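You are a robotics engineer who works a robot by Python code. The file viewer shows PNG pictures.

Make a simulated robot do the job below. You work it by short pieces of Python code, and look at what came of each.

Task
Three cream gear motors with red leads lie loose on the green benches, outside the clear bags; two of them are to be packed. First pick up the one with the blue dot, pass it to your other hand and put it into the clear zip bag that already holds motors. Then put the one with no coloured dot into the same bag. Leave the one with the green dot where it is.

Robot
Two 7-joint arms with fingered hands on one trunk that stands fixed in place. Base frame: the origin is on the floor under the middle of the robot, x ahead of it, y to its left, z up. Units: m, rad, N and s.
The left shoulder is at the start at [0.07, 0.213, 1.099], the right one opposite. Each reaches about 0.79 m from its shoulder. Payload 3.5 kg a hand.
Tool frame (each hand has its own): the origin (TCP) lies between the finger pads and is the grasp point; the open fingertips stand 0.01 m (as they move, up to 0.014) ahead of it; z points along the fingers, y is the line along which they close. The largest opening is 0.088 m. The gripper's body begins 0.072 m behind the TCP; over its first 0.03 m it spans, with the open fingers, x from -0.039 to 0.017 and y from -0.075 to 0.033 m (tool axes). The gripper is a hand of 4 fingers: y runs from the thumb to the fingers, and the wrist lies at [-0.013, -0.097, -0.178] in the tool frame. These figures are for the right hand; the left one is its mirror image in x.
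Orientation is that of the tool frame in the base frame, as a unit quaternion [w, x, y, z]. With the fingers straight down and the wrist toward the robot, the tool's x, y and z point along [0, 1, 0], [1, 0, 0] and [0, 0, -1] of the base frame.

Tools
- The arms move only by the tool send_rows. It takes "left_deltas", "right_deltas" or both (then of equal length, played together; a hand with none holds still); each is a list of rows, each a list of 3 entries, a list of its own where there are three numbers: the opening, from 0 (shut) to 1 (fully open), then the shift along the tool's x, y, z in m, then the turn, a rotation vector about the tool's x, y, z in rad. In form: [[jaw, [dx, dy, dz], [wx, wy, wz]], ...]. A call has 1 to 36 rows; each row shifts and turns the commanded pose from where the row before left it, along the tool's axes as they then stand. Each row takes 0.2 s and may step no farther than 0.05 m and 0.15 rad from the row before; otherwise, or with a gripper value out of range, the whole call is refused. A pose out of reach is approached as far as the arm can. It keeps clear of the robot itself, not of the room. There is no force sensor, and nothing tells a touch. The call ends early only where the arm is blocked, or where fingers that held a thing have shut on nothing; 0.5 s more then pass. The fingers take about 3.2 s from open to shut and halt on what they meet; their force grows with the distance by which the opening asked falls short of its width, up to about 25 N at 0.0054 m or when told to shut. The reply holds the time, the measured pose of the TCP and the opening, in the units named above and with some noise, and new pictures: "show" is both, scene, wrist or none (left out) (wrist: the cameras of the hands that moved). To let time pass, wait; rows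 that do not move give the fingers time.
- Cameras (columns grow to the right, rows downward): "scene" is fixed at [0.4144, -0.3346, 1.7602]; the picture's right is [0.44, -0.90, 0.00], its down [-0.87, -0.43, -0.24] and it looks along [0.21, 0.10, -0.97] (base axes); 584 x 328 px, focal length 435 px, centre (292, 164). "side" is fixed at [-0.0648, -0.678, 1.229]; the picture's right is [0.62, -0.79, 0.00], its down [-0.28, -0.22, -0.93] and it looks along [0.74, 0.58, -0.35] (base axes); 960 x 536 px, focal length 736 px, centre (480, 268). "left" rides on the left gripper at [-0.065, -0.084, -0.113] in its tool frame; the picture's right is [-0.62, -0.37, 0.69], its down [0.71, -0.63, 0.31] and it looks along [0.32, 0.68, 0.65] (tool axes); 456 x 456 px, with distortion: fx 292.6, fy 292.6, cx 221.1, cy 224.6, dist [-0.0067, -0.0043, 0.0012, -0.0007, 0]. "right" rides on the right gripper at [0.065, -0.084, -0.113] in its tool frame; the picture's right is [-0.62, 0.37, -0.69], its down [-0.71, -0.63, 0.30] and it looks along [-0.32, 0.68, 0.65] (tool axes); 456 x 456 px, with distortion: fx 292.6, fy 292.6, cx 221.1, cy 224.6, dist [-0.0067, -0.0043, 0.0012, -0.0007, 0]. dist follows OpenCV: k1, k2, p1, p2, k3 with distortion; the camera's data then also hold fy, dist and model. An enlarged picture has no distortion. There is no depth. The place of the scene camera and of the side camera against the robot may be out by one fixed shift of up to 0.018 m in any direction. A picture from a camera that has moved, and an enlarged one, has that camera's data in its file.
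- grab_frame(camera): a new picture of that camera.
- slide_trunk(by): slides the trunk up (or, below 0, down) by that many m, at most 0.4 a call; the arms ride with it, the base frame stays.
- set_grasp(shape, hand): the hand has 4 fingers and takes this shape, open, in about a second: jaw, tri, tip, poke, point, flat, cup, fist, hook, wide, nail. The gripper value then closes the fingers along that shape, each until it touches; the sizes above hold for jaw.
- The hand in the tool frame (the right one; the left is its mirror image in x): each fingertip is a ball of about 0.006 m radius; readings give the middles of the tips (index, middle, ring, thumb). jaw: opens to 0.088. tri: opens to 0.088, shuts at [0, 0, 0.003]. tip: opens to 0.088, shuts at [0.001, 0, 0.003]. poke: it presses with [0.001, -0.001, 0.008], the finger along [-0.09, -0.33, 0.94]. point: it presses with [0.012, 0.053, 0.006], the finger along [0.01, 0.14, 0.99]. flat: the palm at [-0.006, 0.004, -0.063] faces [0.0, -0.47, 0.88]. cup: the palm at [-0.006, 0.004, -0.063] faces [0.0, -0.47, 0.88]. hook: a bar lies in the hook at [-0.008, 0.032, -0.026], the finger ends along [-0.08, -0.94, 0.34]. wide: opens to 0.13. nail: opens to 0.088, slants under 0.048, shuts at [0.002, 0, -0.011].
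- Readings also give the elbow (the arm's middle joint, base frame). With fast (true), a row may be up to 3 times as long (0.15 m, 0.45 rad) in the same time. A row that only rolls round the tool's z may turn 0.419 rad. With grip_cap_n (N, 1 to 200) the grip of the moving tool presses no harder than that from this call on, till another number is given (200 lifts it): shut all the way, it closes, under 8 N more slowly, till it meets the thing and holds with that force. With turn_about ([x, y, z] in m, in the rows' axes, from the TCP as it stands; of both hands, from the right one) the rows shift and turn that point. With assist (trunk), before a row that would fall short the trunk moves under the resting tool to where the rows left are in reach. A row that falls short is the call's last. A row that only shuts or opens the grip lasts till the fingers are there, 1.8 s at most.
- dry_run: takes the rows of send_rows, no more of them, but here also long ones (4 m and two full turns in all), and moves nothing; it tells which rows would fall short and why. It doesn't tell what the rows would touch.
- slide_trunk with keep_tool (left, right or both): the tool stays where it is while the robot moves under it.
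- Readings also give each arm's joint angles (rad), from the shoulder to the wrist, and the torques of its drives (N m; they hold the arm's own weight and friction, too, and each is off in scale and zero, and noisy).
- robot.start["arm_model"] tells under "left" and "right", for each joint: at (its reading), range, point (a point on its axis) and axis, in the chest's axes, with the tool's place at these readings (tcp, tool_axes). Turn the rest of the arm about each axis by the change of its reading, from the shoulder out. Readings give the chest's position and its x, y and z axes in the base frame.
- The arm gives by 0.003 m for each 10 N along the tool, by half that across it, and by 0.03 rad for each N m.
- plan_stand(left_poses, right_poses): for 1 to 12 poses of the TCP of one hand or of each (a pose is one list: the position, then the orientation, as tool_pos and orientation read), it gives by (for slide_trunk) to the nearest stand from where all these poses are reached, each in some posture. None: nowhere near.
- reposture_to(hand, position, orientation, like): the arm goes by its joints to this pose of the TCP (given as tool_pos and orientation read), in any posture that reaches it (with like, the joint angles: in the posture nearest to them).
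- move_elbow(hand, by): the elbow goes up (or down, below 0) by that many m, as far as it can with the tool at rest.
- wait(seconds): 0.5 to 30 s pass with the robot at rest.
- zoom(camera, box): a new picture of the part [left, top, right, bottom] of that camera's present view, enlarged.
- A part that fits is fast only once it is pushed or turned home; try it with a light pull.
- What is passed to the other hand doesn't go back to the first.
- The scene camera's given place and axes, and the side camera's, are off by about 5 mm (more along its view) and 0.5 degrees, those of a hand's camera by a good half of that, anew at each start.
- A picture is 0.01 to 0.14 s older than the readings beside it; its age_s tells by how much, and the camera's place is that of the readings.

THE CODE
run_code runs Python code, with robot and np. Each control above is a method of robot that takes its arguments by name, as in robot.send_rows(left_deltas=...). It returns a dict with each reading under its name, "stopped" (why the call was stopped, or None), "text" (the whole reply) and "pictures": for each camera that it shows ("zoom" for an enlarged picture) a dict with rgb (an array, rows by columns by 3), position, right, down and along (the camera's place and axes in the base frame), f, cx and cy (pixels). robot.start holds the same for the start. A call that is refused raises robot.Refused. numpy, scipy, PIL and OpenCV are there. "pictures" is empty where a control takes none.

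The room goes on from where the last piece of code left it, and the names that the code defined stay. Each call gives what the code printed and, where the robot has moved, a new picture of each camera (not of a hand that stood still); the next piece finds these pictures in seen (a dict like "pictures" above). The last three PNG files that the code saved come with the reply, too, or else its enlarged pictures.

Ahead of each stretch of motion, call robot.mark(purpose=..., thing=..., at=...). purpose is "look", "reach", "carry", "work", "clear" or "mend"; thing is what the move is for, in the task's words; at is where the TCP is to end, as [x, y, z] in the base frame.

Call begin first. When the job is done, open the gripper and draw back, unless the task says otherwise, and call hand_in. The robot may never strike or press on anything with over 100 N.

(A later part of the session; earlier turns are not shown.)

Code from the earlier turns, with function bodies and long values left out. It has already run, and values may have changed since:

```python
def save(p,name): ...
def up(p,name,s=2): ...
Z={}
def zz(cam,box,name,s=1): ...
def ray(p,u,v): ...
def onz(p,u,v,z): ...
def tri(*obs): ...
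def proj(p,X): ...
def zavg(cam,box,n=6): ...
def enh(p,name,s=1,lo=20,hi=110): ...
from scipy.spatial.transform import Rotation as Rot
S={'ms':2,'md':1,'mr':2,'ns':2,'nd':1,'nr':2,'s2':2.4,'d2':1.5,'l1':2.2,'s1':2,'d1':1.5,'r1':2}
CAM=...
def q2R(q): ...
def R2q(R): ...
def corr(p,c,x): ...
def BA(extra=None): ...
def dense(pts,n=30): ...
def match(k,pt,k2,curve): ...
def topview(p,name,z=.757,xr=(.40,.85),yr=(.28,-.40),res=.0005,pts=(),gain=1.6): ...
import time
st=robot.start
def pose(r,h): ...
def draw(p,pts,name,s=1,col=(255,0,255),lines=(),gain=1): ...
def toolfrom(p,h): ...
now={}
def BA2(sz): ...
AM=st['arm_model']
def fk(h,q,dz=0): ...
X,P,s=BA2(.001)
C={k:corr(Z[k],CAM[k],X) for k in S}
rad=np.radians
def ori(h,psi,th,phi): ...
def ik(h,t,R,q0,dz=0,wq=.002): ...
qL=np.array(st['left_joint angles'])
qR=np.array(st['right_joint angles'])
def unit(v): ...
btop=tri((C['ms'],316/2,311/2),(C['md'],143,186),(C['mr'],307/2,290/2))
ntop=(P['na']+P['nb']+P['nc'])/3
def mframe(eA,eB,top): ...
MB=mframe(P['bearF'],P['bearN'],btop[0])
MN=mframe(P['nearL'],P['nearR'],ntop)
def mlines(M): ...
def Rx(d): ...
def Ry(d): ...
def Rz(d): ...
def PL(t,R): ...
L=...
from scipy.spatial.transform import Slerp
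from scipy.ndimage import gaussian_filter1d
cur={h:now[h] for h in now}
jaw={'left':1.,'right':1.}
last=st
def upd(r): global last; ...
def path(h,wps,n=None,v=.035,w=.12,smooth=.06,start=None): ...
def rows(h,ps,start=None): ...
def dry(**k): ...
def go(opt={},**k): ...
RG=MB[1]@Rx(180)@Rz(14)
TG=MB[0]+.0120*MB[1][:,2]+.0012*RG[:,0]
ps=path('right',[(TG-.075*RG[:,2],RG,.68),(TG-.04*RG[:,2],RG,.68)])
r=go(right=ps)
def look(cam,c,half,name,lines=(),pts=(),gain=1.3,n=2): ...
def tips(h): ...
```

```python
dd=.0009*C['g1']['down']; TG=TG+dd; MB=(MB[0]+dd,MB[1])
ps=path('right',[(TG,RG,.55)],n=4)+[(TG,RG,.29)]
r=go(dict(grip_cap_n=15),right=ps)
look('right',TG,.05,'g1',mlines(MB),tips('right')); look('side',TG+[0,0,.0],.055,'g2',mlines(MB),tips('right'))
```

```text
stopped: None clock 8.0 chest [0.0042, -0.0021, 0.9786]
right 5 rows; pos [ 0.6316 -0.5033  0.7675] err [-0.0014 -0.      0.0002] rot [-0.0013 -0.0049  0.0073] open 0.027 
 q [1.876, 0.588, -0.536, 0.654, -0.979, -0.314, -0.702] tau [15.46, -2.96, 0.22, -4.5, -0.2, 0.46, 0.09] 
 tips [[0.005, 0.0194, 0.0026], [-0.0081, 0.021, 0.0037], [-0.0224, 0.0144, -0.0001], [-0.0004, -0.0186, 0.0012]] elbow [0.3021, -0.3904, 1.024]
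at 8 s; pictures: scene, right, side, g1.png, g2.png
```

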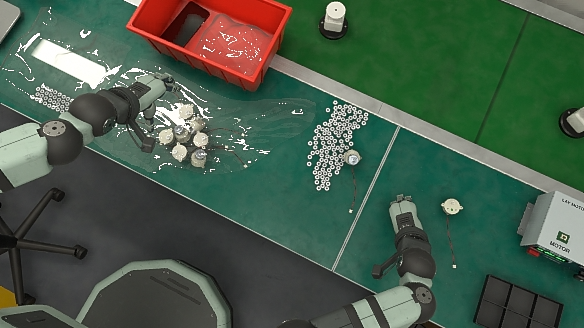

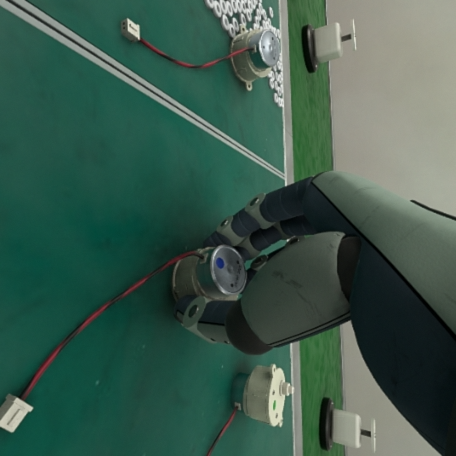

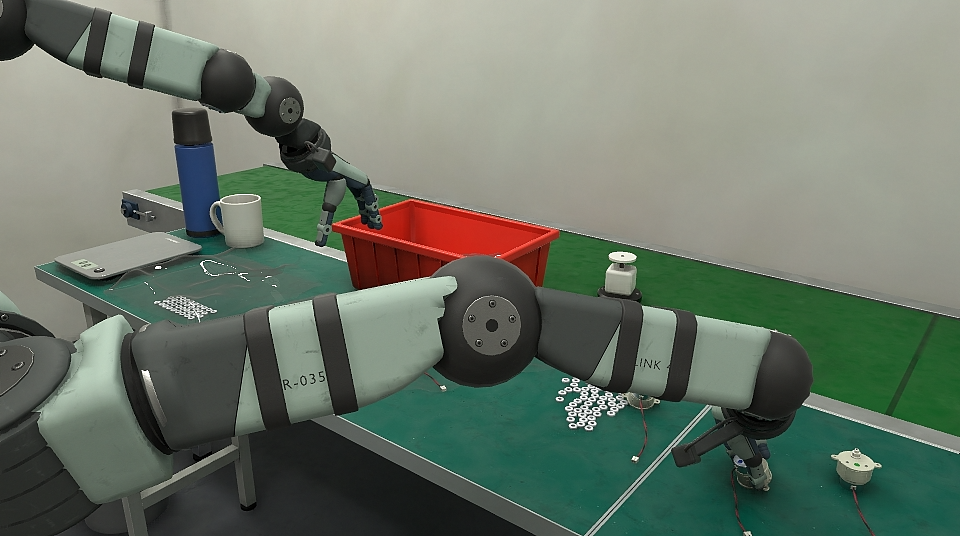

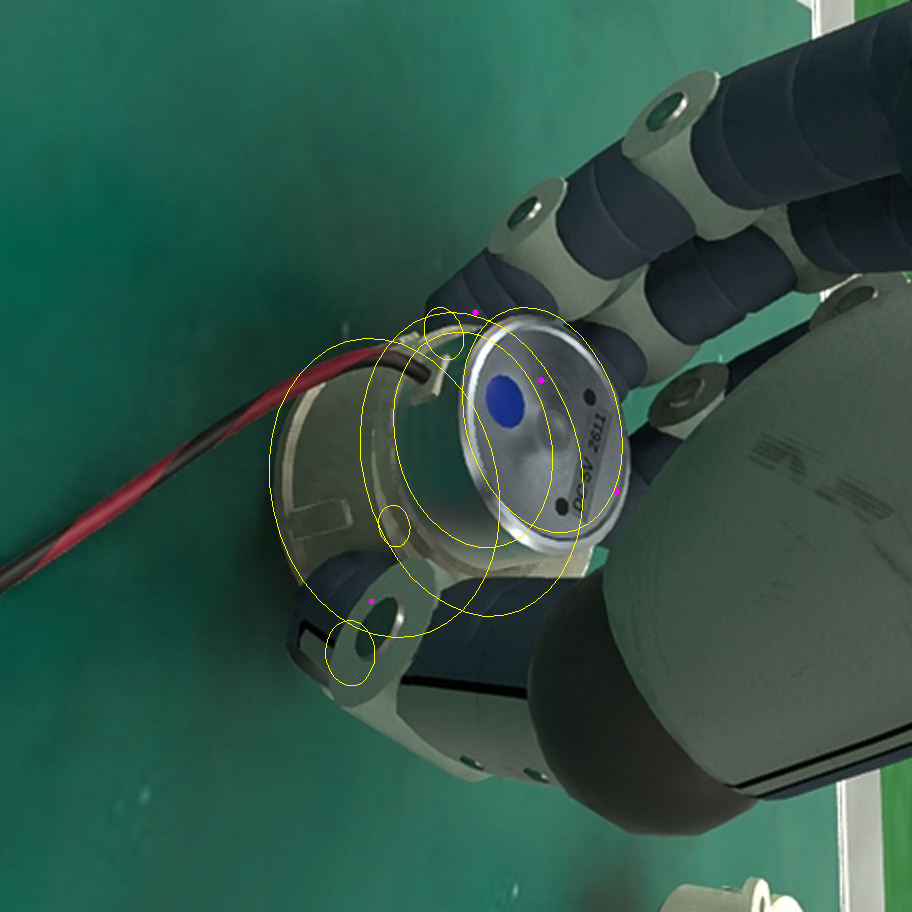

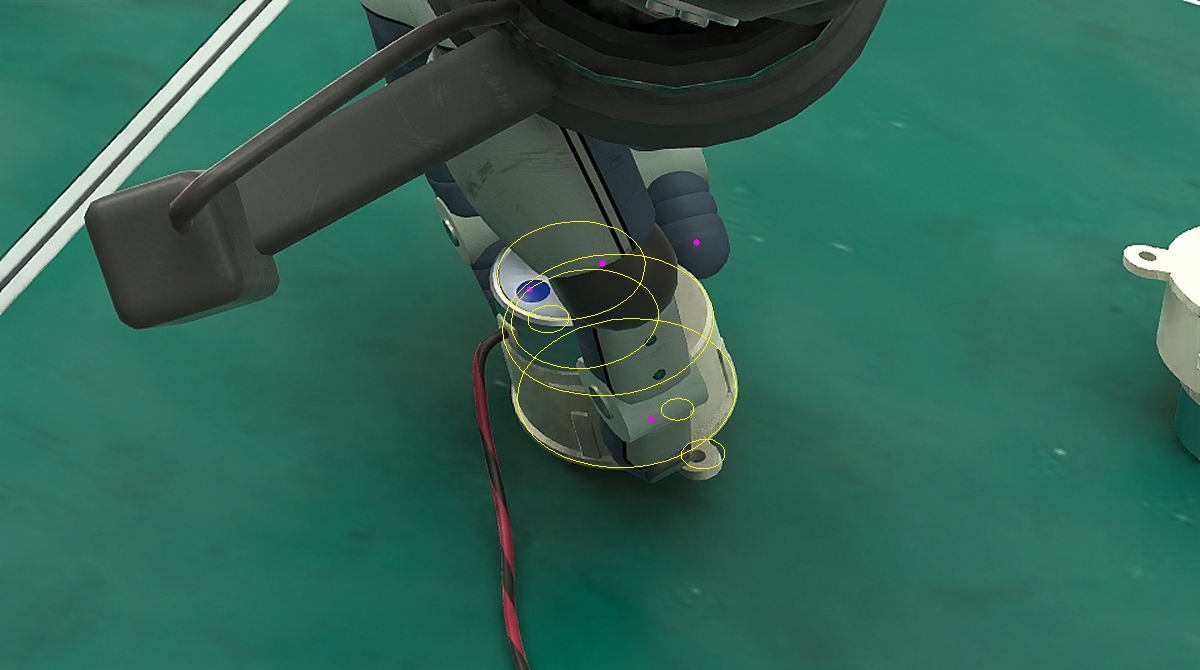

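```python
MinR=(cur['right'][1].T@(MB[0]-cur['right'][0]),cur['right'][1].T@MB[1])
def Mw(h,M): return cur[h][0]+cur[h][1]@M[0],cur[h][1]@M[1]
robot.mark(purpose='carry',thing='gear motor with the blue dot',at=[.58,-.21,.91])
ps=path('right',[(TG+[-.003,.003,.04],RG,.29),([.605,-.43,.885],Rz(3)@RG,.29)],v=.025)
r=go(right=ps)
M=Mw('right',MinR)
look('right',M[0],.05,'g1',mlines(M),tips('right')); look('side',M[0]-[0,0,.03],.1,'g2',mlines(M),tips('right'))
```

```text
stopped: None clock 10.0 chest [0.0041, -0.0019, 0.9786]
right 7 rows; pos [ 0.6052 -0.429   0.8842] err [ 0.0002  0.001  -0.0008] rot [ 0.0031  0.0001 -0.0088] open 0.027 
 q [2.295, 0.278, -0.791, 1.171, -1.063, -0.269, -0.714] tau [14.58, -4.88, -1.1, -4.12, -0.15, 0.42, 0.12] 
 tips [[0.0046, 0.0192, 0.0036], [-0.0089, 0.02, 0.0023], [-0.0223, 0.0139, -0.0002], [0.0004, -0.0209, 0.0018]] elbow [0.2907, -0.3132, 1.1509]
at 10 s; pictures: scene, right, side, g1.png, g2.png
```

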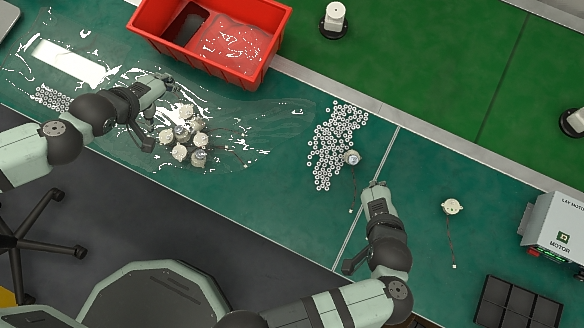

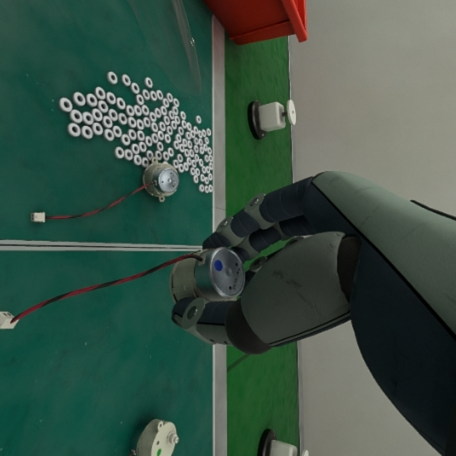

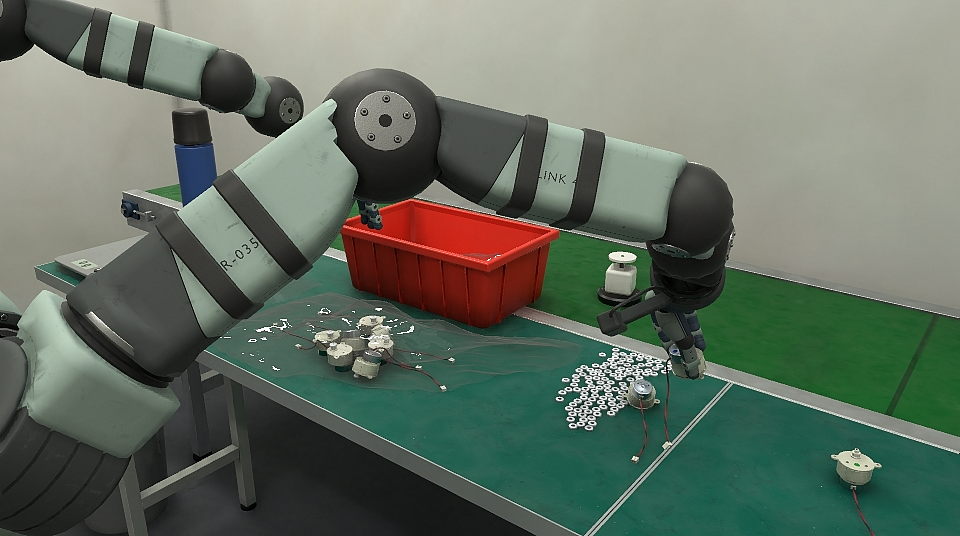

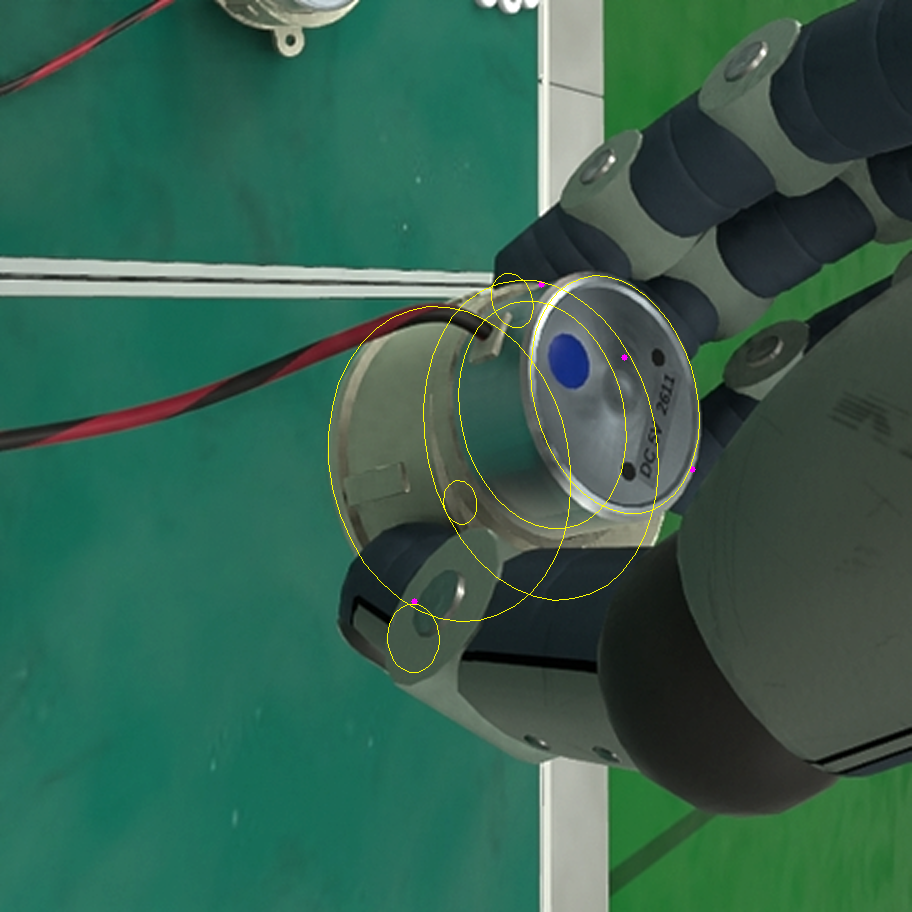

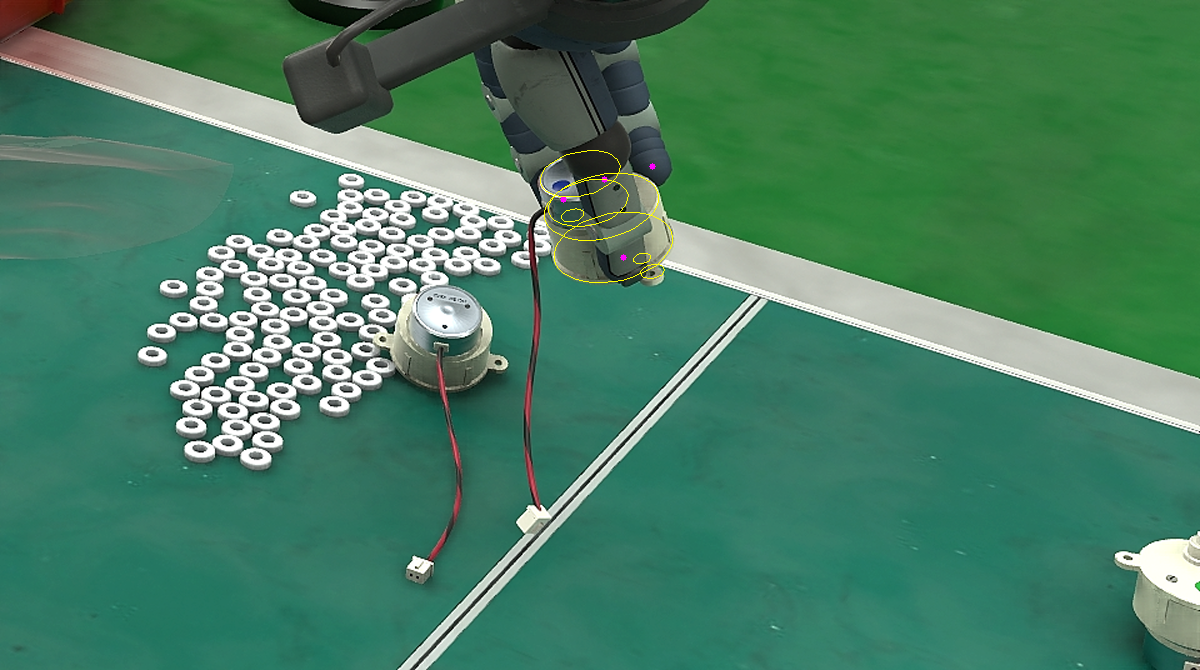

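```python
MinR=(MinR[0]+cur['right'][1].T@(.0003*C['g1']['right']),MinR[1])
def handpts(h,t,R,op,shape='jaw',tipsr=None):
    "spheres (x,y,z,r) of a rough hand model in the base frame"
    y=op/2+.006; T=np.array([[.005,y,.003],[-.009,y,.003],[-.023,y,0],[0,-y-.001,.002]]); m=np.array([1 if h=='right' else -1,1,1])
    if tipsr is not None: T=np.array(tipsr)*m
    L=[]
    def seg(a,b,r,r2=None,n=7): 
        for s in np.linspace(0,1,n): L.append(np.r_[np.array(a)*(1-s)+np.array(b)*s,r+(0 if r2 is None else (r2-r)*s)])
    for i,(bx,bul) in enumerate([(.008,.008),(-.010,.018),(-.027,.016)]):
        base=np.array([bx,.02,-.063])
        if (shape=='tri' and i==2) or (shape=='tip' and i>0): seg(base,[bx,.0,-.028],.009); seg([bx,0,-.028],[bx,-.02,-.045],.008); continue
        dip=T[i]+[0,bul*.7,-.015]; pip=np.array([(bx+T[i][0])/2,(T[i][1]+.02)/2+bul,-.034])
        seg(T[i],dip,.006,.0075); seg(dip,pip,.0075); seg(pip,base,.008)
    ip=T[3]+[.002,-.007,-.017]; mp=np.array([.005,(T[3][1]-.025)/2-.005,-.045])
    seg(T[3],ip,.007,.009); seg(ip,mp,.008); seg(mp,[.004,-.02,-.08],.013)
    for x in [-.026,-.011,.004]: seg([x,.018,-.07],[x,-.035,-.105],.014,.02)
    seg([-.013,-.05,-.118],[-.013,-.097,-.178],.04,.043); seg([.02,-.06,-.125],[.07,-.092,-.122],.012,.02)
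    L=np.array(L); return np.c_[t+(L[:,:3]*m)@R.T,L[:,3]]
def gap(A,B): return (np.linalg.norm(A[:,None,:3]-B[None,:,:3],axis=2)-A[:,None,3]-B[None,:,3]).min()
def LinM(gam,al,z0=.0065):
    y=np.array([np.cos(rad(gam)),np.sin(rad(gam)),0]); z=np.array([0,0,1.]); R=np.stack([np.cross(y,z),y,z],1)@Ry(-al)
    return np.array([0,0,z0])-R@np.array([.001,0,.003]),R
RinM=(-MinR[1].T@MinR[0],MinR[1].T); A=handpts('right',*RinM,0,tipsr=last['right_fingertips'])
for f in last['right_fingertips']:
    q=RinM[0]+RinM[1]@f; print(q,np.degrees(np.arctan2(q[1],q[0])))
for gam in [140,145,150,155,160]:
    t,R=LinM(gam,30); print(gam,[round(gap(A,handpts('left',t-d*R[:,2],R,op,'tri')),4) for d,op in [(0,.028),(0,.04),(0,.055),(.02,.055)]], R.T@[0,0,1])
LM=LinM(150,30)
wR=RinM[0]+RinM[1]@[-.013,-.097,-.178]; wL=LM[0]+LM[1]@[.013,-.097,-.178]
l=unit(wL-wR); f=-(wL+wR); f=unit(f-l*(f@l)); B=np.stack([f,l,np.cross(f,l)],0)
qR=np.array(last['right_joint angles']); qL=np.array(last['left_joint angles']); DZ=-.121
Rins=ori('left',-15,40,20)
ang=lambda A,B: np.degrees(Rot.from_matrix(A.T@B).magnitude())
for el in [-10,10,30]:
  for yaw in [-15,0,15]:
    for roll in [-25,0]:
        RM=Rz(yaw)@Ry(el)@Rx(roll)@B; tM=np.array([.60,-.19,.93])
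        a,e1=ik('right',tM+RM@RinM[0],RM@RinM[1],qR,DZ); b,e2=ik('left',tM+RM@LM[0],RM@LM[1],qL,DZ)
        print(el,yaw,roll,a.round(1),round(e1,3),b.round(1),round(e2,3),np.round([ang(cur['right'][1],RM@RinM[1]),ang(cur['left'][1],RM@LM[1]),ang(Rins,RM@LM[1])]))
```

```text
[ 0.0023 -0.0191  0.0088] -83.26200798464988
[-0.011  -0.0167  0.0102] -123.43412166659265
[-0.0226 -0.0076  0.0127] -161.37767516335387
[0.0077 0.0208 0.0105] 69.81195496383631
140 [np.float64(0.0021), np.float64(0.0056), np.float64(0.0098), np.float64(0.0184)] [0.5   0.    0.866]
145 [np.float64(0.0036), np.float64(0.0073), np.float64(0.009), np.float64(0.0201)] [0.5   0.    0.866]
150 [np.float64(0.0043), np.float64(0.0067), np.float64(0.0083), np.float64(0.0217)] [0.5   0.    0.866]
155 [np.float64(0.0028), np.float64(0.005), np.float64(0.0079), np.float64(0.0234)] [0.5   0.    0.866]
160 [np.float64(0.0015), np.float64(0.0033), np.float64(0.0078), np.float64(0.0242)] [0.5   0.    0.866]
-10 -15 -25 [ 2.5  0.3 -0.4  1.8 -1.1  0.3 -0.4] 0.0 [ 1.1  0.   1.9  0.9 -0.1 -0.6  1.1] 0.0 [ 62. 155. 146.]
-10 -15 0 [ 2.2  0.6 -0.1  1.6 -1.4  0.3 -0.5] 0.0 [ 1.5  0.2  1.5  1.2 -0.1 -0.3  1.2] 0.0 [ 85. 134. 121.]
-10 0 -25 [ 2.3  0.4 -0.3  1.5 -1.3  0.  -0.4] 0.0 [ 1.2  0.1  1.6  1.1 -0.4 -0.2  1.2] 0.0 [ 60. 158. 141.]
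-10 0 0 [ 2.   0.7  0.1  1.3 -1.4 -0.  -0.3] 0.0 [ 1.6  0.2  1.3  1.4 -0.2  0.1  1.3] 0.0 [ 85. 139. 117.]
-10 15 -25 [ 2.1  0.5 -0.1  1.  -1.4 -0.3 -0.2] 0.0 [ 1.2  0.   1.5  1.2 -0.6  0.2  1.1] 0.0 [ 62. 162. 137.]
-10 15 0 [ 1.6  0.7  0.8  0.7 -1.4 -0.6  0.1] 0.0 [ 1.6  0.1  1.3  1.5 -0.2  0.5  1.4] 0.0 [ 87. 144. 113.]
10 -15 -25 [ 2.5  0.2 -0.4  1.7 -1.   0.1  0. ] 0.0 [ 1.3  0.1  1.7  1.2 -0.1 -0.3  1.5] 0.0 [ 67. 163. 147.]
10 -15 0 [ 2.3  0.5 -0.2  1.7 -1.2  0.3 -0.1] 0.0 [ 1.6  0.2  1.5  1.2  0.2 -0.4  1.5] 0.0 [ 90. 141. 124.]
10 0 -25 [ 2.3  0.4 -0.3  1.3 -1.2 -0.2  0.1] 0.0 [ 1.3  0.1  1.5  1.3 -0.3  0.1  1.5] 0.0 [ 63. 168. 145.]
10 0 0 [ 2.2  0.5 -0.1  1.3 -1.3 -0.   0.1] 0.0 [1.6 0.2 1.4 1.4 0.1 0.1 1.7] 0.0 [ 87. 148. 122.]
10 15 -25 [ 2.1  0.6  0.2  0.9 -1.2 -0.7  0.1] 0.0 [ 1.3  0.1  1.5  1.4 -0.5  0.5  1.4] 0.0 [ 62. 174. 143.]
10 15 0 [ 1.8  0.6  0.3  0.8 -1.4 -0.5  0.4] 0.0 [1.7 0.1 1.4 1.5 0.2 0.5 1.8] 0.0 [ 86. 155. 121.]
30 -15 -25 [ 2.5  0.3 -0.3  1.4 -0.9 -0.3  0.4] 0.0 [ 1.4  0.2  1.6  1.3  0.1 -0.2  1.9] 0.0 [ 76. 171. 150.]
30 -15 0 [ 2.4  0.4 -0.3  1.7 -1.   0.1  0.4] 0.0 [ 1.6  0.1  1.6  1.   0.5 -0.5  1.7] 0.0 [ 98. 149. 129.]
30 0 -25 [ 2.3  0.5 -0.   1.1 -1.  -0.7  0.4] 0.0 [ 1.4  0.2  1.6  1.5 -0.1  0.2  2. ] 0.0 [ 71. 178. 150.]
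30 0 0 [ 2.2  0.5 -0.1  1.3 -1.2 -0.2  0.5] 0.0 [ 1.7  0.2  1.5  1.3  0.3 -0.1  2. ] 0.0 [ 93. 157. 130.]
30 15 -25 [ 2.   0.6  0.6  0.8 -0.6 -1.2  0. ] 0.0 [ 2.2 -0.4  0.6  1.5 -0.2  0.8 -3. ] 0.01 [ 68. 174. 151.]
30 15 0 [ 1.9  0.7  0.5  0.9 -1.  -0.8  0.4] 0.0 [1.7 0.1 1.5 1.4 0.4 0.3 2.2] 0.0 [ 89. 166. 131.]
at 10 s; pictures: none, as the robot has not moved
```

```python
for gam in [-40,-35,-30,-25,-20,-15]:
    t,R=LinM(gam,30); print(gam,[round(gap(A,handpts('left',t-d*R[:,2],R,op,'tri')),4) for d,op in [(0,.028),(0,.04),(0,.055),(.02,.055)]])
def desc(h,R):
    z=R[:,2]; psi=np.degrees(np.arctan2(z[1],z[0])); th=np.degrees(np.arcsin(-z[2])); R0=ori(h,psi,th,0); R9=ori(h,psi,th,90)
    return np.round([psi,th,np.degrees(np.arctan2(R[:,1]@R9[:,1],R[:,1]@R0[:,1]))])
RS=Rot.random(6000,random_state=0)
t0=time.time()
for gam,al in [(-27,30),(150,30)]:
    LM=LinM(gam,al); rr=RS*Rot.from_matrix(RinM[1]); ll=RS*Rot.from_matrix(LM[1])
    a1=(Rot.from_matrix(cur['right'][1]).inv()*rr).magnitude(); a2=(Rot.from_matrix(cur['left'][1]).inv()*ll).magnitude(); a3=(Rot.from_matrix(Rins).inv()*ll).magnitude()
    cost=1.5*a1**2+a2**2+a3**2; k=0; print('gam',gam)
    for i in np.argsort(cost)[:40]:
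        RM=RS[i].as_matrix(); tM=np.array([.57,-.19,.93])
        a,e1=ik('right',tM+RM@RinM[0],RM@RinM[1],qR,DZ); b,e2=ik('left',tM+RM@LM[0],RM@LM[1],qL,DZ)
        if e1+e2<.002:
            print(desc('right',RM@RinM[1]),desc('left',RM@LM[1]),a.round(1),b.round(1),np.degrees([a1[i],a2[i],a3[i]]).round()); k+=1
        if k>7: break
print(time.time()-t0)
```

```text
-40 [np.float64(-0.0032), np.float64(0.0013), np.float64(0.008), np.float64(0.0133)]
-35 [np.float64(-0.0015), np.float64(0.0031), np.float64(0.0097), np.float64(0.0141)]
-30 [np.float64(0.0001), np.float64(0.0048), np.float64(0.0102), np.float64(0.015)]
-25 [np.float64(0.0018), np.float64(0.0065), np.float64(0.0105), np.float64(0.0161)]
-20 [np.float64(0.0034), np.float64(0.006), np.float64(0.0103), np.float64(0.017)]
-15 [np.float64(0.0026), np.float64(0.0041), np.float64(0.0084), np.float64(0.0161)]
gam -27
gam 150
6.3927390575408936
at 10 s; pictures: none, as the robot has not moved
```

```python
KM={}
for h in AM:
    m=AM[h]; ax=np.array(m['axis']); ax/=np.linalg.norm(ax,axis=1)[:,None]
    K=np.array([[[0,-a[2],a[1]],[a[2],0,-a[0]],[-a[1],a[0],0]] for a in ax]); KM[h]=(ax,K,K@K,np.array(m['point']),np.array(m['at']),np.array(m['range']).T)
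Cx=np.array(st['chest axes']).T
def fkb(h,Q,dz):
    ax,K,K2,pt,at,_=KM[h]; N=len(Q); R=np.tile(Cx,(N,1,1)); t=np.tile(np.array(st['chest position'])+[0,0,dz],(N,1)); PP=[];AA=[]
    for i in range(7):
        d=(Q[:,i]-at[i])[:,None,None]; Ri=np.eye(3)+np.sin(d)*K[i]+(1-np.cos(d))*K2[i]
        PP.append(R@pt[i]+t); AA.append(R@ax[i]); t=t+np.einsum('nij,nj->ni',R,pt[i]-Ri@pt[i]); R=R@Ri
    return R@np.array(AM[h]['tcp'])+t,R@np.array(AM[h]['tool_axes']).T,np.stack(PP,1),np.stack(AA,1)
def ikb(h,T,RR,Q,dz,it=60,mg=.1):
    lo,hi=KM[h][5]; Q=np.array(np.broadcast_to(Q,(len(T),7)))
    for k in range(it):
        t,R,PP,AA=fkb(h,Q,dz); e=np.c_[T-t,.2*Rot.from_matrix(RR@R.transpose(0,2,1)).as_rotvec()]
        J=np.concatenate([np.cross(AA,t[:,None]-PP),.2*AA],2).transpose(0,2,1)
        for rep in range(2):
            dq=np.einsum('nji,nj->ni',J,np.linalg.solve(J@J.transpose(0,2,1)+3e-4*np.eye(6),e[...,None])[...,0])
            J=J*(~(((Q<=lo+mg)&(dq<0))|((Q>=hi-mg)&(dq>0))))[:,None,:]
        Q=np.clip(Q+dq*np.minimum(1,.2/(np.abs(dq).max(1)+1e-9))[:,None],lo+mg,hi-mg)
    return Q,np.linalg.norm(e,axis=1)
for gam,al in [(-20,30),(150,30)]:
    LM=LinM(gam,al); rr=RS*Rot.from_matrix(RinM[1]); ll=RS*Rot.from_matrix(LM[1])
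    a1=(Rot.from_matrix(cur['right'][1]).inv()*rr).magnitude(); a2=(Rot.from_matrix(cur['left'][1]).inv()*ll).magnitude(); a3=(Rot.from_matrix(Rins).inv()*ll).magnitude()
    cost=1.5*a1**2+a2**2+a3**2; I=np.argsort(cost)[:1200]; RM=RS[I].as_matrix()
    for tM in [(.58,-.19,.93),(.55,-.12,.95),(.52,-.15,1.0)]:
        print('gam',gam,tM); tM=np.array(tM)
        a,e1=ikb('right',tM+RM@RinM[0],RM@RinM[1],qR,DZ); b,e2=ikb('left',tM+RM@LM[0],RM@LM[1],qL,DZ)
        for k in np.where(e1+e2<.002)[0][:5]:
            i=I[k]; print(k,desc('right',RM[k]@RinM[1]),desc('left',RM[k]@LM[1]),a[k].round(1),b[k].round(1),np.degrees([a1[i],a2[i],a3[i]]).round())
```

```text
gam -20 (0.58, -0.19, 0.93)
516 [  44.  -24. -174.] [-104.   21.  -78.] [ 1.4  0.9  1.1  1.1 -1.4 -0.9 -2.7] [ 2.  -0.3  0.7  0.6 -0.  -1.2  1.7] [123.  91.  86.]
785 [ 51. -16. 178.] [-98.  18. -89.] [ 1.2  0.8  1.6  0.9 -1.3 -1.4 -2.3] [ 2.  -0.3  0.7  0.5 -0.  -1.2  2. ] [120. 105.  93.]
848 [127.   4. -21.] [-80. -16.  67.] [ 1.6  0.6  1.2  0.6 -0.1 -1.6  0.2] [ 1.  -0.3  2.1  0.6 -0.7 -0.9 -1.4] [110. 117. 101.]
914 [126.   7. -15.] [-83. -16.  75.] [ 1.6  0.7  1.2  0.7 -0.2 -1.5  0.2] [ 0.9 -0.3  2.4  0.6 -0.2 -1.1 -1.9] [106. 120. 107.]
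958 [  57.  -23. -173.] [-91.  20. -77.] [ 1.1  0.7  2.   0.8 -1.1 -1.7 -2.6] [ 2.  -0.2  1.2  0.7  0.8 -0.8  1.3] [131. 100.  84.]
gam -20 (0.55, -0.12, 0.95)
557 [ 44. -12. 166.] [-106.   21. -102.] [ 1.8  0.8  0.6  1.5 -1.4 -0.6 -2.5] [ 2.  -0.3  0.8  0.4  0.7 -1.6  1.4] [110. 106.  99.]
578 [ 45. -14. 172.] [-105.   19.  -95.] [ 1.9  0.8  0.5  1.5 -1.4 -0.6 -2.6] [ 2.  -0.3  0.9  0.5  1.  -1.4  1. ] [113. 104.  97.]
589 [139. -15. -27.] [-66.  -2.  54.] [ 1.6  0.5  1.4  0.6  0.3 -1.7  0.2] [ 1.6  0.1  0.8  1.5 -1.4  0.6 -1.2] [126.  96.  80.]
625 [138.  19. -22.] [-72. -30.  74.] [ 1.9  0.5  0.9  0.8 -0.5 -1.5  0.5] [ 0.9 -0.3  2.   0.5 -1.3 -0.8 -1.1] [ 93. 128. 103.]
633 [144. -17. -11.] [-64.   7.  67.] [ 1.5  0.4  1.6  0.4  0.3 -1.9 -0.1] [ 1.8  0.1  0.6  1.5 -1.4  0.6 -1.2] [127.  91.  85.]
gam -20 (0.52, -0.15, 1.0)
389 [  28.   -3. -180.] [-123.    6.  -94.] [ 2.6  0.6 -0.2  2.  -1.4 -0.2 -2.8] [ 1.9 -0.3  1.   0.2  0.2 -1.8  1.5] [100. 101. 110.]
491 [  46.  -31. -178.] [-100.   29.  -77.] [ 1.8  0.9  0.7  1.6 -1.4 -0.7 -2.9] [ 2.3 -0.2  1.1  0.9  0.9 -1.   1.2] [127.  89.  79.]
502 [143. -13. -41.] [-57.  -9.  42.] [ 1.8  0.5  1.2  0.7  0.3 -1.9  0.3] [ 2.3 -0.3  0.7  1.8  0.1  1.7  0.7] [125.  99.  70.]
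557 [ 44. -12. 166.] [-106.   21. -102.] [ 2.1  0.9  0.4  1.7 -1.4 -0.6 -2.5] [ 2.2 -0.3  0.9  0.5  0.6 -1.6  1.5] [110. 106.  99.]
578 [ 45. -14. 172.] [-105.   19.  -95.] [ 2.1  0.9  0.4  1.6 -1.4 -0.6 -2.6] [ 2.2 -0.3  1.   0.5  1.  -1.5  1.1] [113. 104.  97.]
gam 150 (0.58, -0.19, 0.93)
551 [ 74. -21.  70.] [-88.  -4. -34.] [ 0.9  0.6  1.9  1.  -1.4 -0.8 -0.6] [1.9 0.2 1.1 1.5 0.  0.2 0.9] [120.  99.  83.]
553 [ 72. -22.  78.] [-94.  -5. -26.] [ 0.8  0.5  2.1  0.8 -1.4 -1.  -0.7] [ 1.8  0.2  1.1  1.4 -0.1  0.1  0.7] [119.  97.  86.]
557 [ 59. -16.  73.] [-105.   -9.  -32.] [ 0.9  0.8  1.6  1.3 -1.4 -0.4 -1. ] [ 1.7  0.2  1.2  1.2 -0.1 -0.2  0.7] [112. 100.  97.]
566 [ 69. -11.  61.] [-89. -10. -45.] [ 1.2  0.9  1.3  1.3 -1.4 -0.3 -0.7] [1.8 0.2 1.2 1.4 0.  0.1 1. ] [111. 108.  92.]
569 [ 56. -20.  74.] [-108.   -6.  -30.] [ 0.9  0.7  1.8  1.3 -1.4 -0.5 -1.1] [ 1.7  0.2  1.2  1.2 -0.1 -0.3  0.7] [115.  97.  97.]
gam 150 (0.55, -0.12, 0.95)
273 [-131.   38. -118.] [ 27. -14. 145.] [ 2.1 -0.3 -0.2  0.5 -0.7 -1.8  0.4] [ 1.7 -0.3  1.2  1.4  1.1  1.9 -1.3] [ 56. 107. 126.]
527 [-134.   53. -101.] [ 31. -24. 162.] [ 2.3 -0.2 -0.1  0.8 -0.9 -1.4  0.3] [ 1.8 -0.3  1.1  1.5  0.8  1.8 -1.8] [ 42. 119. 145.]
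551 [ 74. -21.  70.] [-88.  -4. -34.] [ 1.   0.7  1.6  1.3 -1.4 -0.5 -0.9] [ 2.   0.4  1.1  1.8 -0.   0.2  0.9] [120.  99.  83.]
553 [ 72. -22.  78.] [-94.  -5. -26.] [ 0.9  0.6  1.7  1.3 -1.4 -0.6 -1. ] [ 1.9  0.4  1.   1.7 -0.2  0.2  0.7] [119.  97.  86.]
557 [ 59. -16.  73.] [-105.   -9.  -32.] [ 1.1  0.8  1.4  1.6 -1.4 -0.3 -1.3] [ 1.8  0.4  1.2  1.6 -0.2 -0.2  0.7] [112. 100.  97.]
gam 150 (0.52, -0.15, 1.0)
205 [-132.   28. -111.] [ 30.  -3. 148.] [ 2.2 -0.3 -0.2  0.6 -0.5 -1.9 -0. ] [ 1.7 -0.3  1.6  1.5  1.1  1.9 -1.7] [ 64.  96. 122.]
219 [-130.   29. -106.] [ 34.  -3. 152.] [ 2.2 -0.3 -0.1  0.6 -0.5 -1.9 -0.1] [ 1.7 -0.3  1.6  1.5  0.9  1.9 -1.9] [ 62.  96. 124.]
273 [-131.   38. -118.] [ 27. -14. 145.] [ 2.4 -0.3 -0.2  0.8 -0.8 -1.7  0.3] [ 1.8 -0.3  1.3  1.5  0.9  1.9 -1.6] [ 56. 107. 126.]
492 [-156.   38. -110.] [  6. -12. 152.] [ 2.2 -0.2 -0.1  0.6 -0.4 -1.9  0.3] [ 2.2 -0.3  1.   1.8  1.1  1.6 -1. ] [ 68. 112. 133.]
513 [-139.   39.  -82.] [ 37.  -9. 174.] [ 2.3 -0.2  0.1  0.6 -0.  -1.9 -0.7] [ 1.6 -0.3  1.7  1.5  0.9  1.8 -2.4] [ 58. 107. 145.]
at 10 s; pictures: none, as the robot has not moved
```

```python
LM=LinM(150,30)
for o,tM in [((80,5,60),(.58,-.18,.95)),((85,0,60),(.58,-.18,.95))]:
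    RRh=ori('right',*o); RM=RRh@MinR[1]; tM=np.array(tM); tRh=tM+RM@RinM[0]; RLh=RM@LM[1]; tLh=tM+RM@LM[0]
    print(desc('left',RLh),'wrists',tRh+RRh@[-.013,-.097,-.178],tLh+RLh@[.013,-.097,-.178])
    pl=path('left',[(tLh-.09*RLh[:,2],Slerp([0,1],Rot.from_matrix([cur['left'][1],RLh]))(.93).as_matrix(),.65),(tLh-.045*RLh[:,2],RLh,.65)],w=.13); pr=path('right',[(tRh,RRh,.29)],n=len(pl))
    print(len(pl),dry(left=pl+[(tLh,RLh,.6)],right=pr+pr[-1:]))
    HL=[handpts('left',a[0],a[1],.06,'tri') for a in pl]; HR=[handpts('right',a[0],a[1],.03) for a in pr]
    print(np.round([gap(a,b) for a,b in zip(HL,HR)],3),np.round([(a[:,2]-a[:,3]).min() for a in HL],3),np.round([(a[:,2]-a[:,3]).min() for a in HR],3))
```

```text
[-76. -25. -53.] wrists [ 0.5067 -0.3677  0.8765] [ 0.4661 -0.0149  0.9377]
19 every row is in reach
left fingertips at the last pose, as now bent (base frame): [[0.615, -0.19, 0.92], [0.605, -0.197, 0.912], [0.595, -0.201, 0.903], [0.544, -0.174, 0.988]]
right fingertips at the last pose, as now bent (base frame): [[0.581, -0.187, 0.97], [0.593, -0.19, 0.964], [0.601, -0.196, 0.951], [0.565, -0.189, 0.934]]
[0.363 0.36  0.356 0.352 0.343 0.322 0.302 0.28  0.259 0.238 0.217 0.197
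 0.178 0.159 0.14  0.118 0.088 0.054 0.037] [0.922 0.918 0.914 0.911 0.907 0.903 0.9   0.896 0.893 0.889 0.884 0.879
 0.875 0.871 0.864 0.857 0.854 0.857 0.86 ] [0.876 0.878 0.88  0.882 0.885 0.887 0.89  0.892 0.895 0.897 0.9   0.903
 0.906 0.894 0.881 0.867 0.853 0.84  0.834]
[-72. -20. -50.] wrists [ 0.524  -0.3662  0.8596] [ 0.4522 -0.0249  0.9502]
18 every row is in reach
left fingertips at the last pose, as now bent (base frame): [[0.615, -0.184, 0.919], [0.607, -0.192, 0.911], [0.597, -0.195, 0.901], [0.544, -0.18, 0.987]]
right fingertips at the last pose, as now bent (base frame): [[0.581, -0.188, 0.969], [0.594, -0.19, 0.963], [0.602, -0.194, 0.95], [0.566, -0.189, 0.933]]
[0.363 0.36  0.355 0.352 0.338 0.316 0.293 0.27  0.248 0.226 0.204 0.184
 0.163 0.144 0.123 0.092 0.055 0.037] [0.922 0.919 0.915 0.912 0.909 0.905 0.902 0.899 0.896 0.892 0.888 0.883
 0.879 0.875 0.867 0.863 0.865 0.867] [0.876 0.878 0.88  0.883 0.885 0.887 0.89  0.892 0.895 0.898 0.901 0.901
 0.886 0.87  0.854 0.839 0.824 0.817]
at 13 s; pictures: scene, side
```

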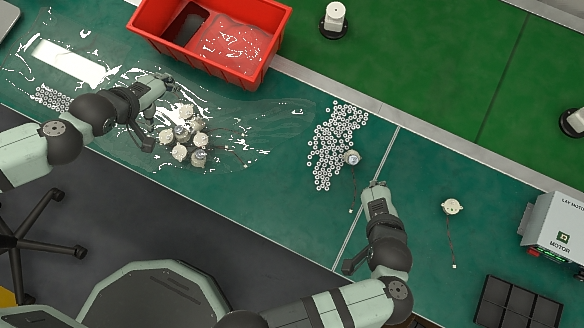

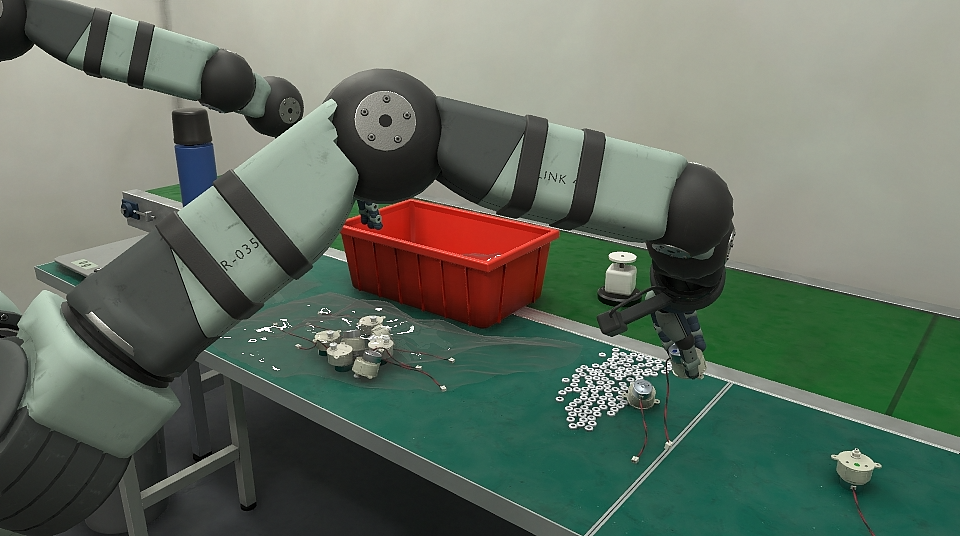

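```python
RRh=ori('right',80,6,60); RM=RRh@MinR[1]; tM=np.array((.58,-.18,.955)); tRh=tM+RM@RinM[0]; RLh=RM@LM[1]; tLh=tM+RM@LM[0]
robot.mark(purpose='carry',thing='gear motor with the blue dot, passed to the left hand',at=tRh.tolist())
r=upd(robot.set_grasp(shape='tri',hand='left')); print(r['left_fingertips'],r['left_opening'])
pl=path('left',[(tLh-.09*RLh[:,2],Slerp([0,1],Rot.from_matrix([cur['left'][1],RLh]))(.93).as_matrix(),.65),(tLh-.04*RLh[:,2],RLh,.65)],w=.13); pr=path('right',[(tRh,RRh,.29)],n=len(pl))
r=go(left=pl,right=pr)
M=Mw('right',MinR)
look('right',M[0],.06,'g1',mlines(M),tips('right')+tips('left')); look('left',M[0],.06,'g2',mlines(M),tips('right')+tips('left')); look('scene',M[0],.055,'g3',mlines(M),tips('right')+tips('left'))
```

```text
[[-0.0072, 0.0487, 0.0017], [0.007, 0.0505, 0.0025], [0.0219, -0.0064, -0.0428], [0.0004, -0.0502, 0.0003]] 0.0862
stopped: None clock 19.6 chest [0.0043, -0.0016, 0.979]
left 19 rows; pos [ 0.5684 -0.1478  0.9399] err [-0.0018  0.0006  0.0024] rot [ 0.0009 -0.0012  0.003 ] open 0.0585 
 q [1.728, 0.333, 1.164, 1.698, -0.236, 0.389, 1.141] tau [15.53, 0.11, 6.58, -0.59, -1.35, 0.08, -0.02] 
 tips [[-0.0071, 0.0345, 0.0025], [0.0065, 0.0339, 0.0028], [0.0215, -0.0043, -0.0467], [0.0004, -0.0347, 0.0028]] elbow [0.3555, 0.2827, 1.01]
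right 19 rows; pos [ 0.5745 -0.1919  0.9574] err [-0.0011 -0.0002  0.001 ] rot [-0.0038  0.0016  0.0053] open 0.0264 
 q [1.628, 0.908, 0.866, 1.314, -1.251, -0.438, -0.517] tau [14.55, -0.69, 5.67, -0.75, -1.26, 0.32, 0.09] 
 tips [[0.0043, 0.019, 0.0027], [-0.0089, 0.02, 0.0023], [-0.0238, 0.0128, 0.0001], [0.0004, -0.0208, 0.0017]] elbow [0.2682, -0.4304, 0.9746]
at 20 s; pictures: scene, right, left, side, g1.png, g2.png, g3.png
```

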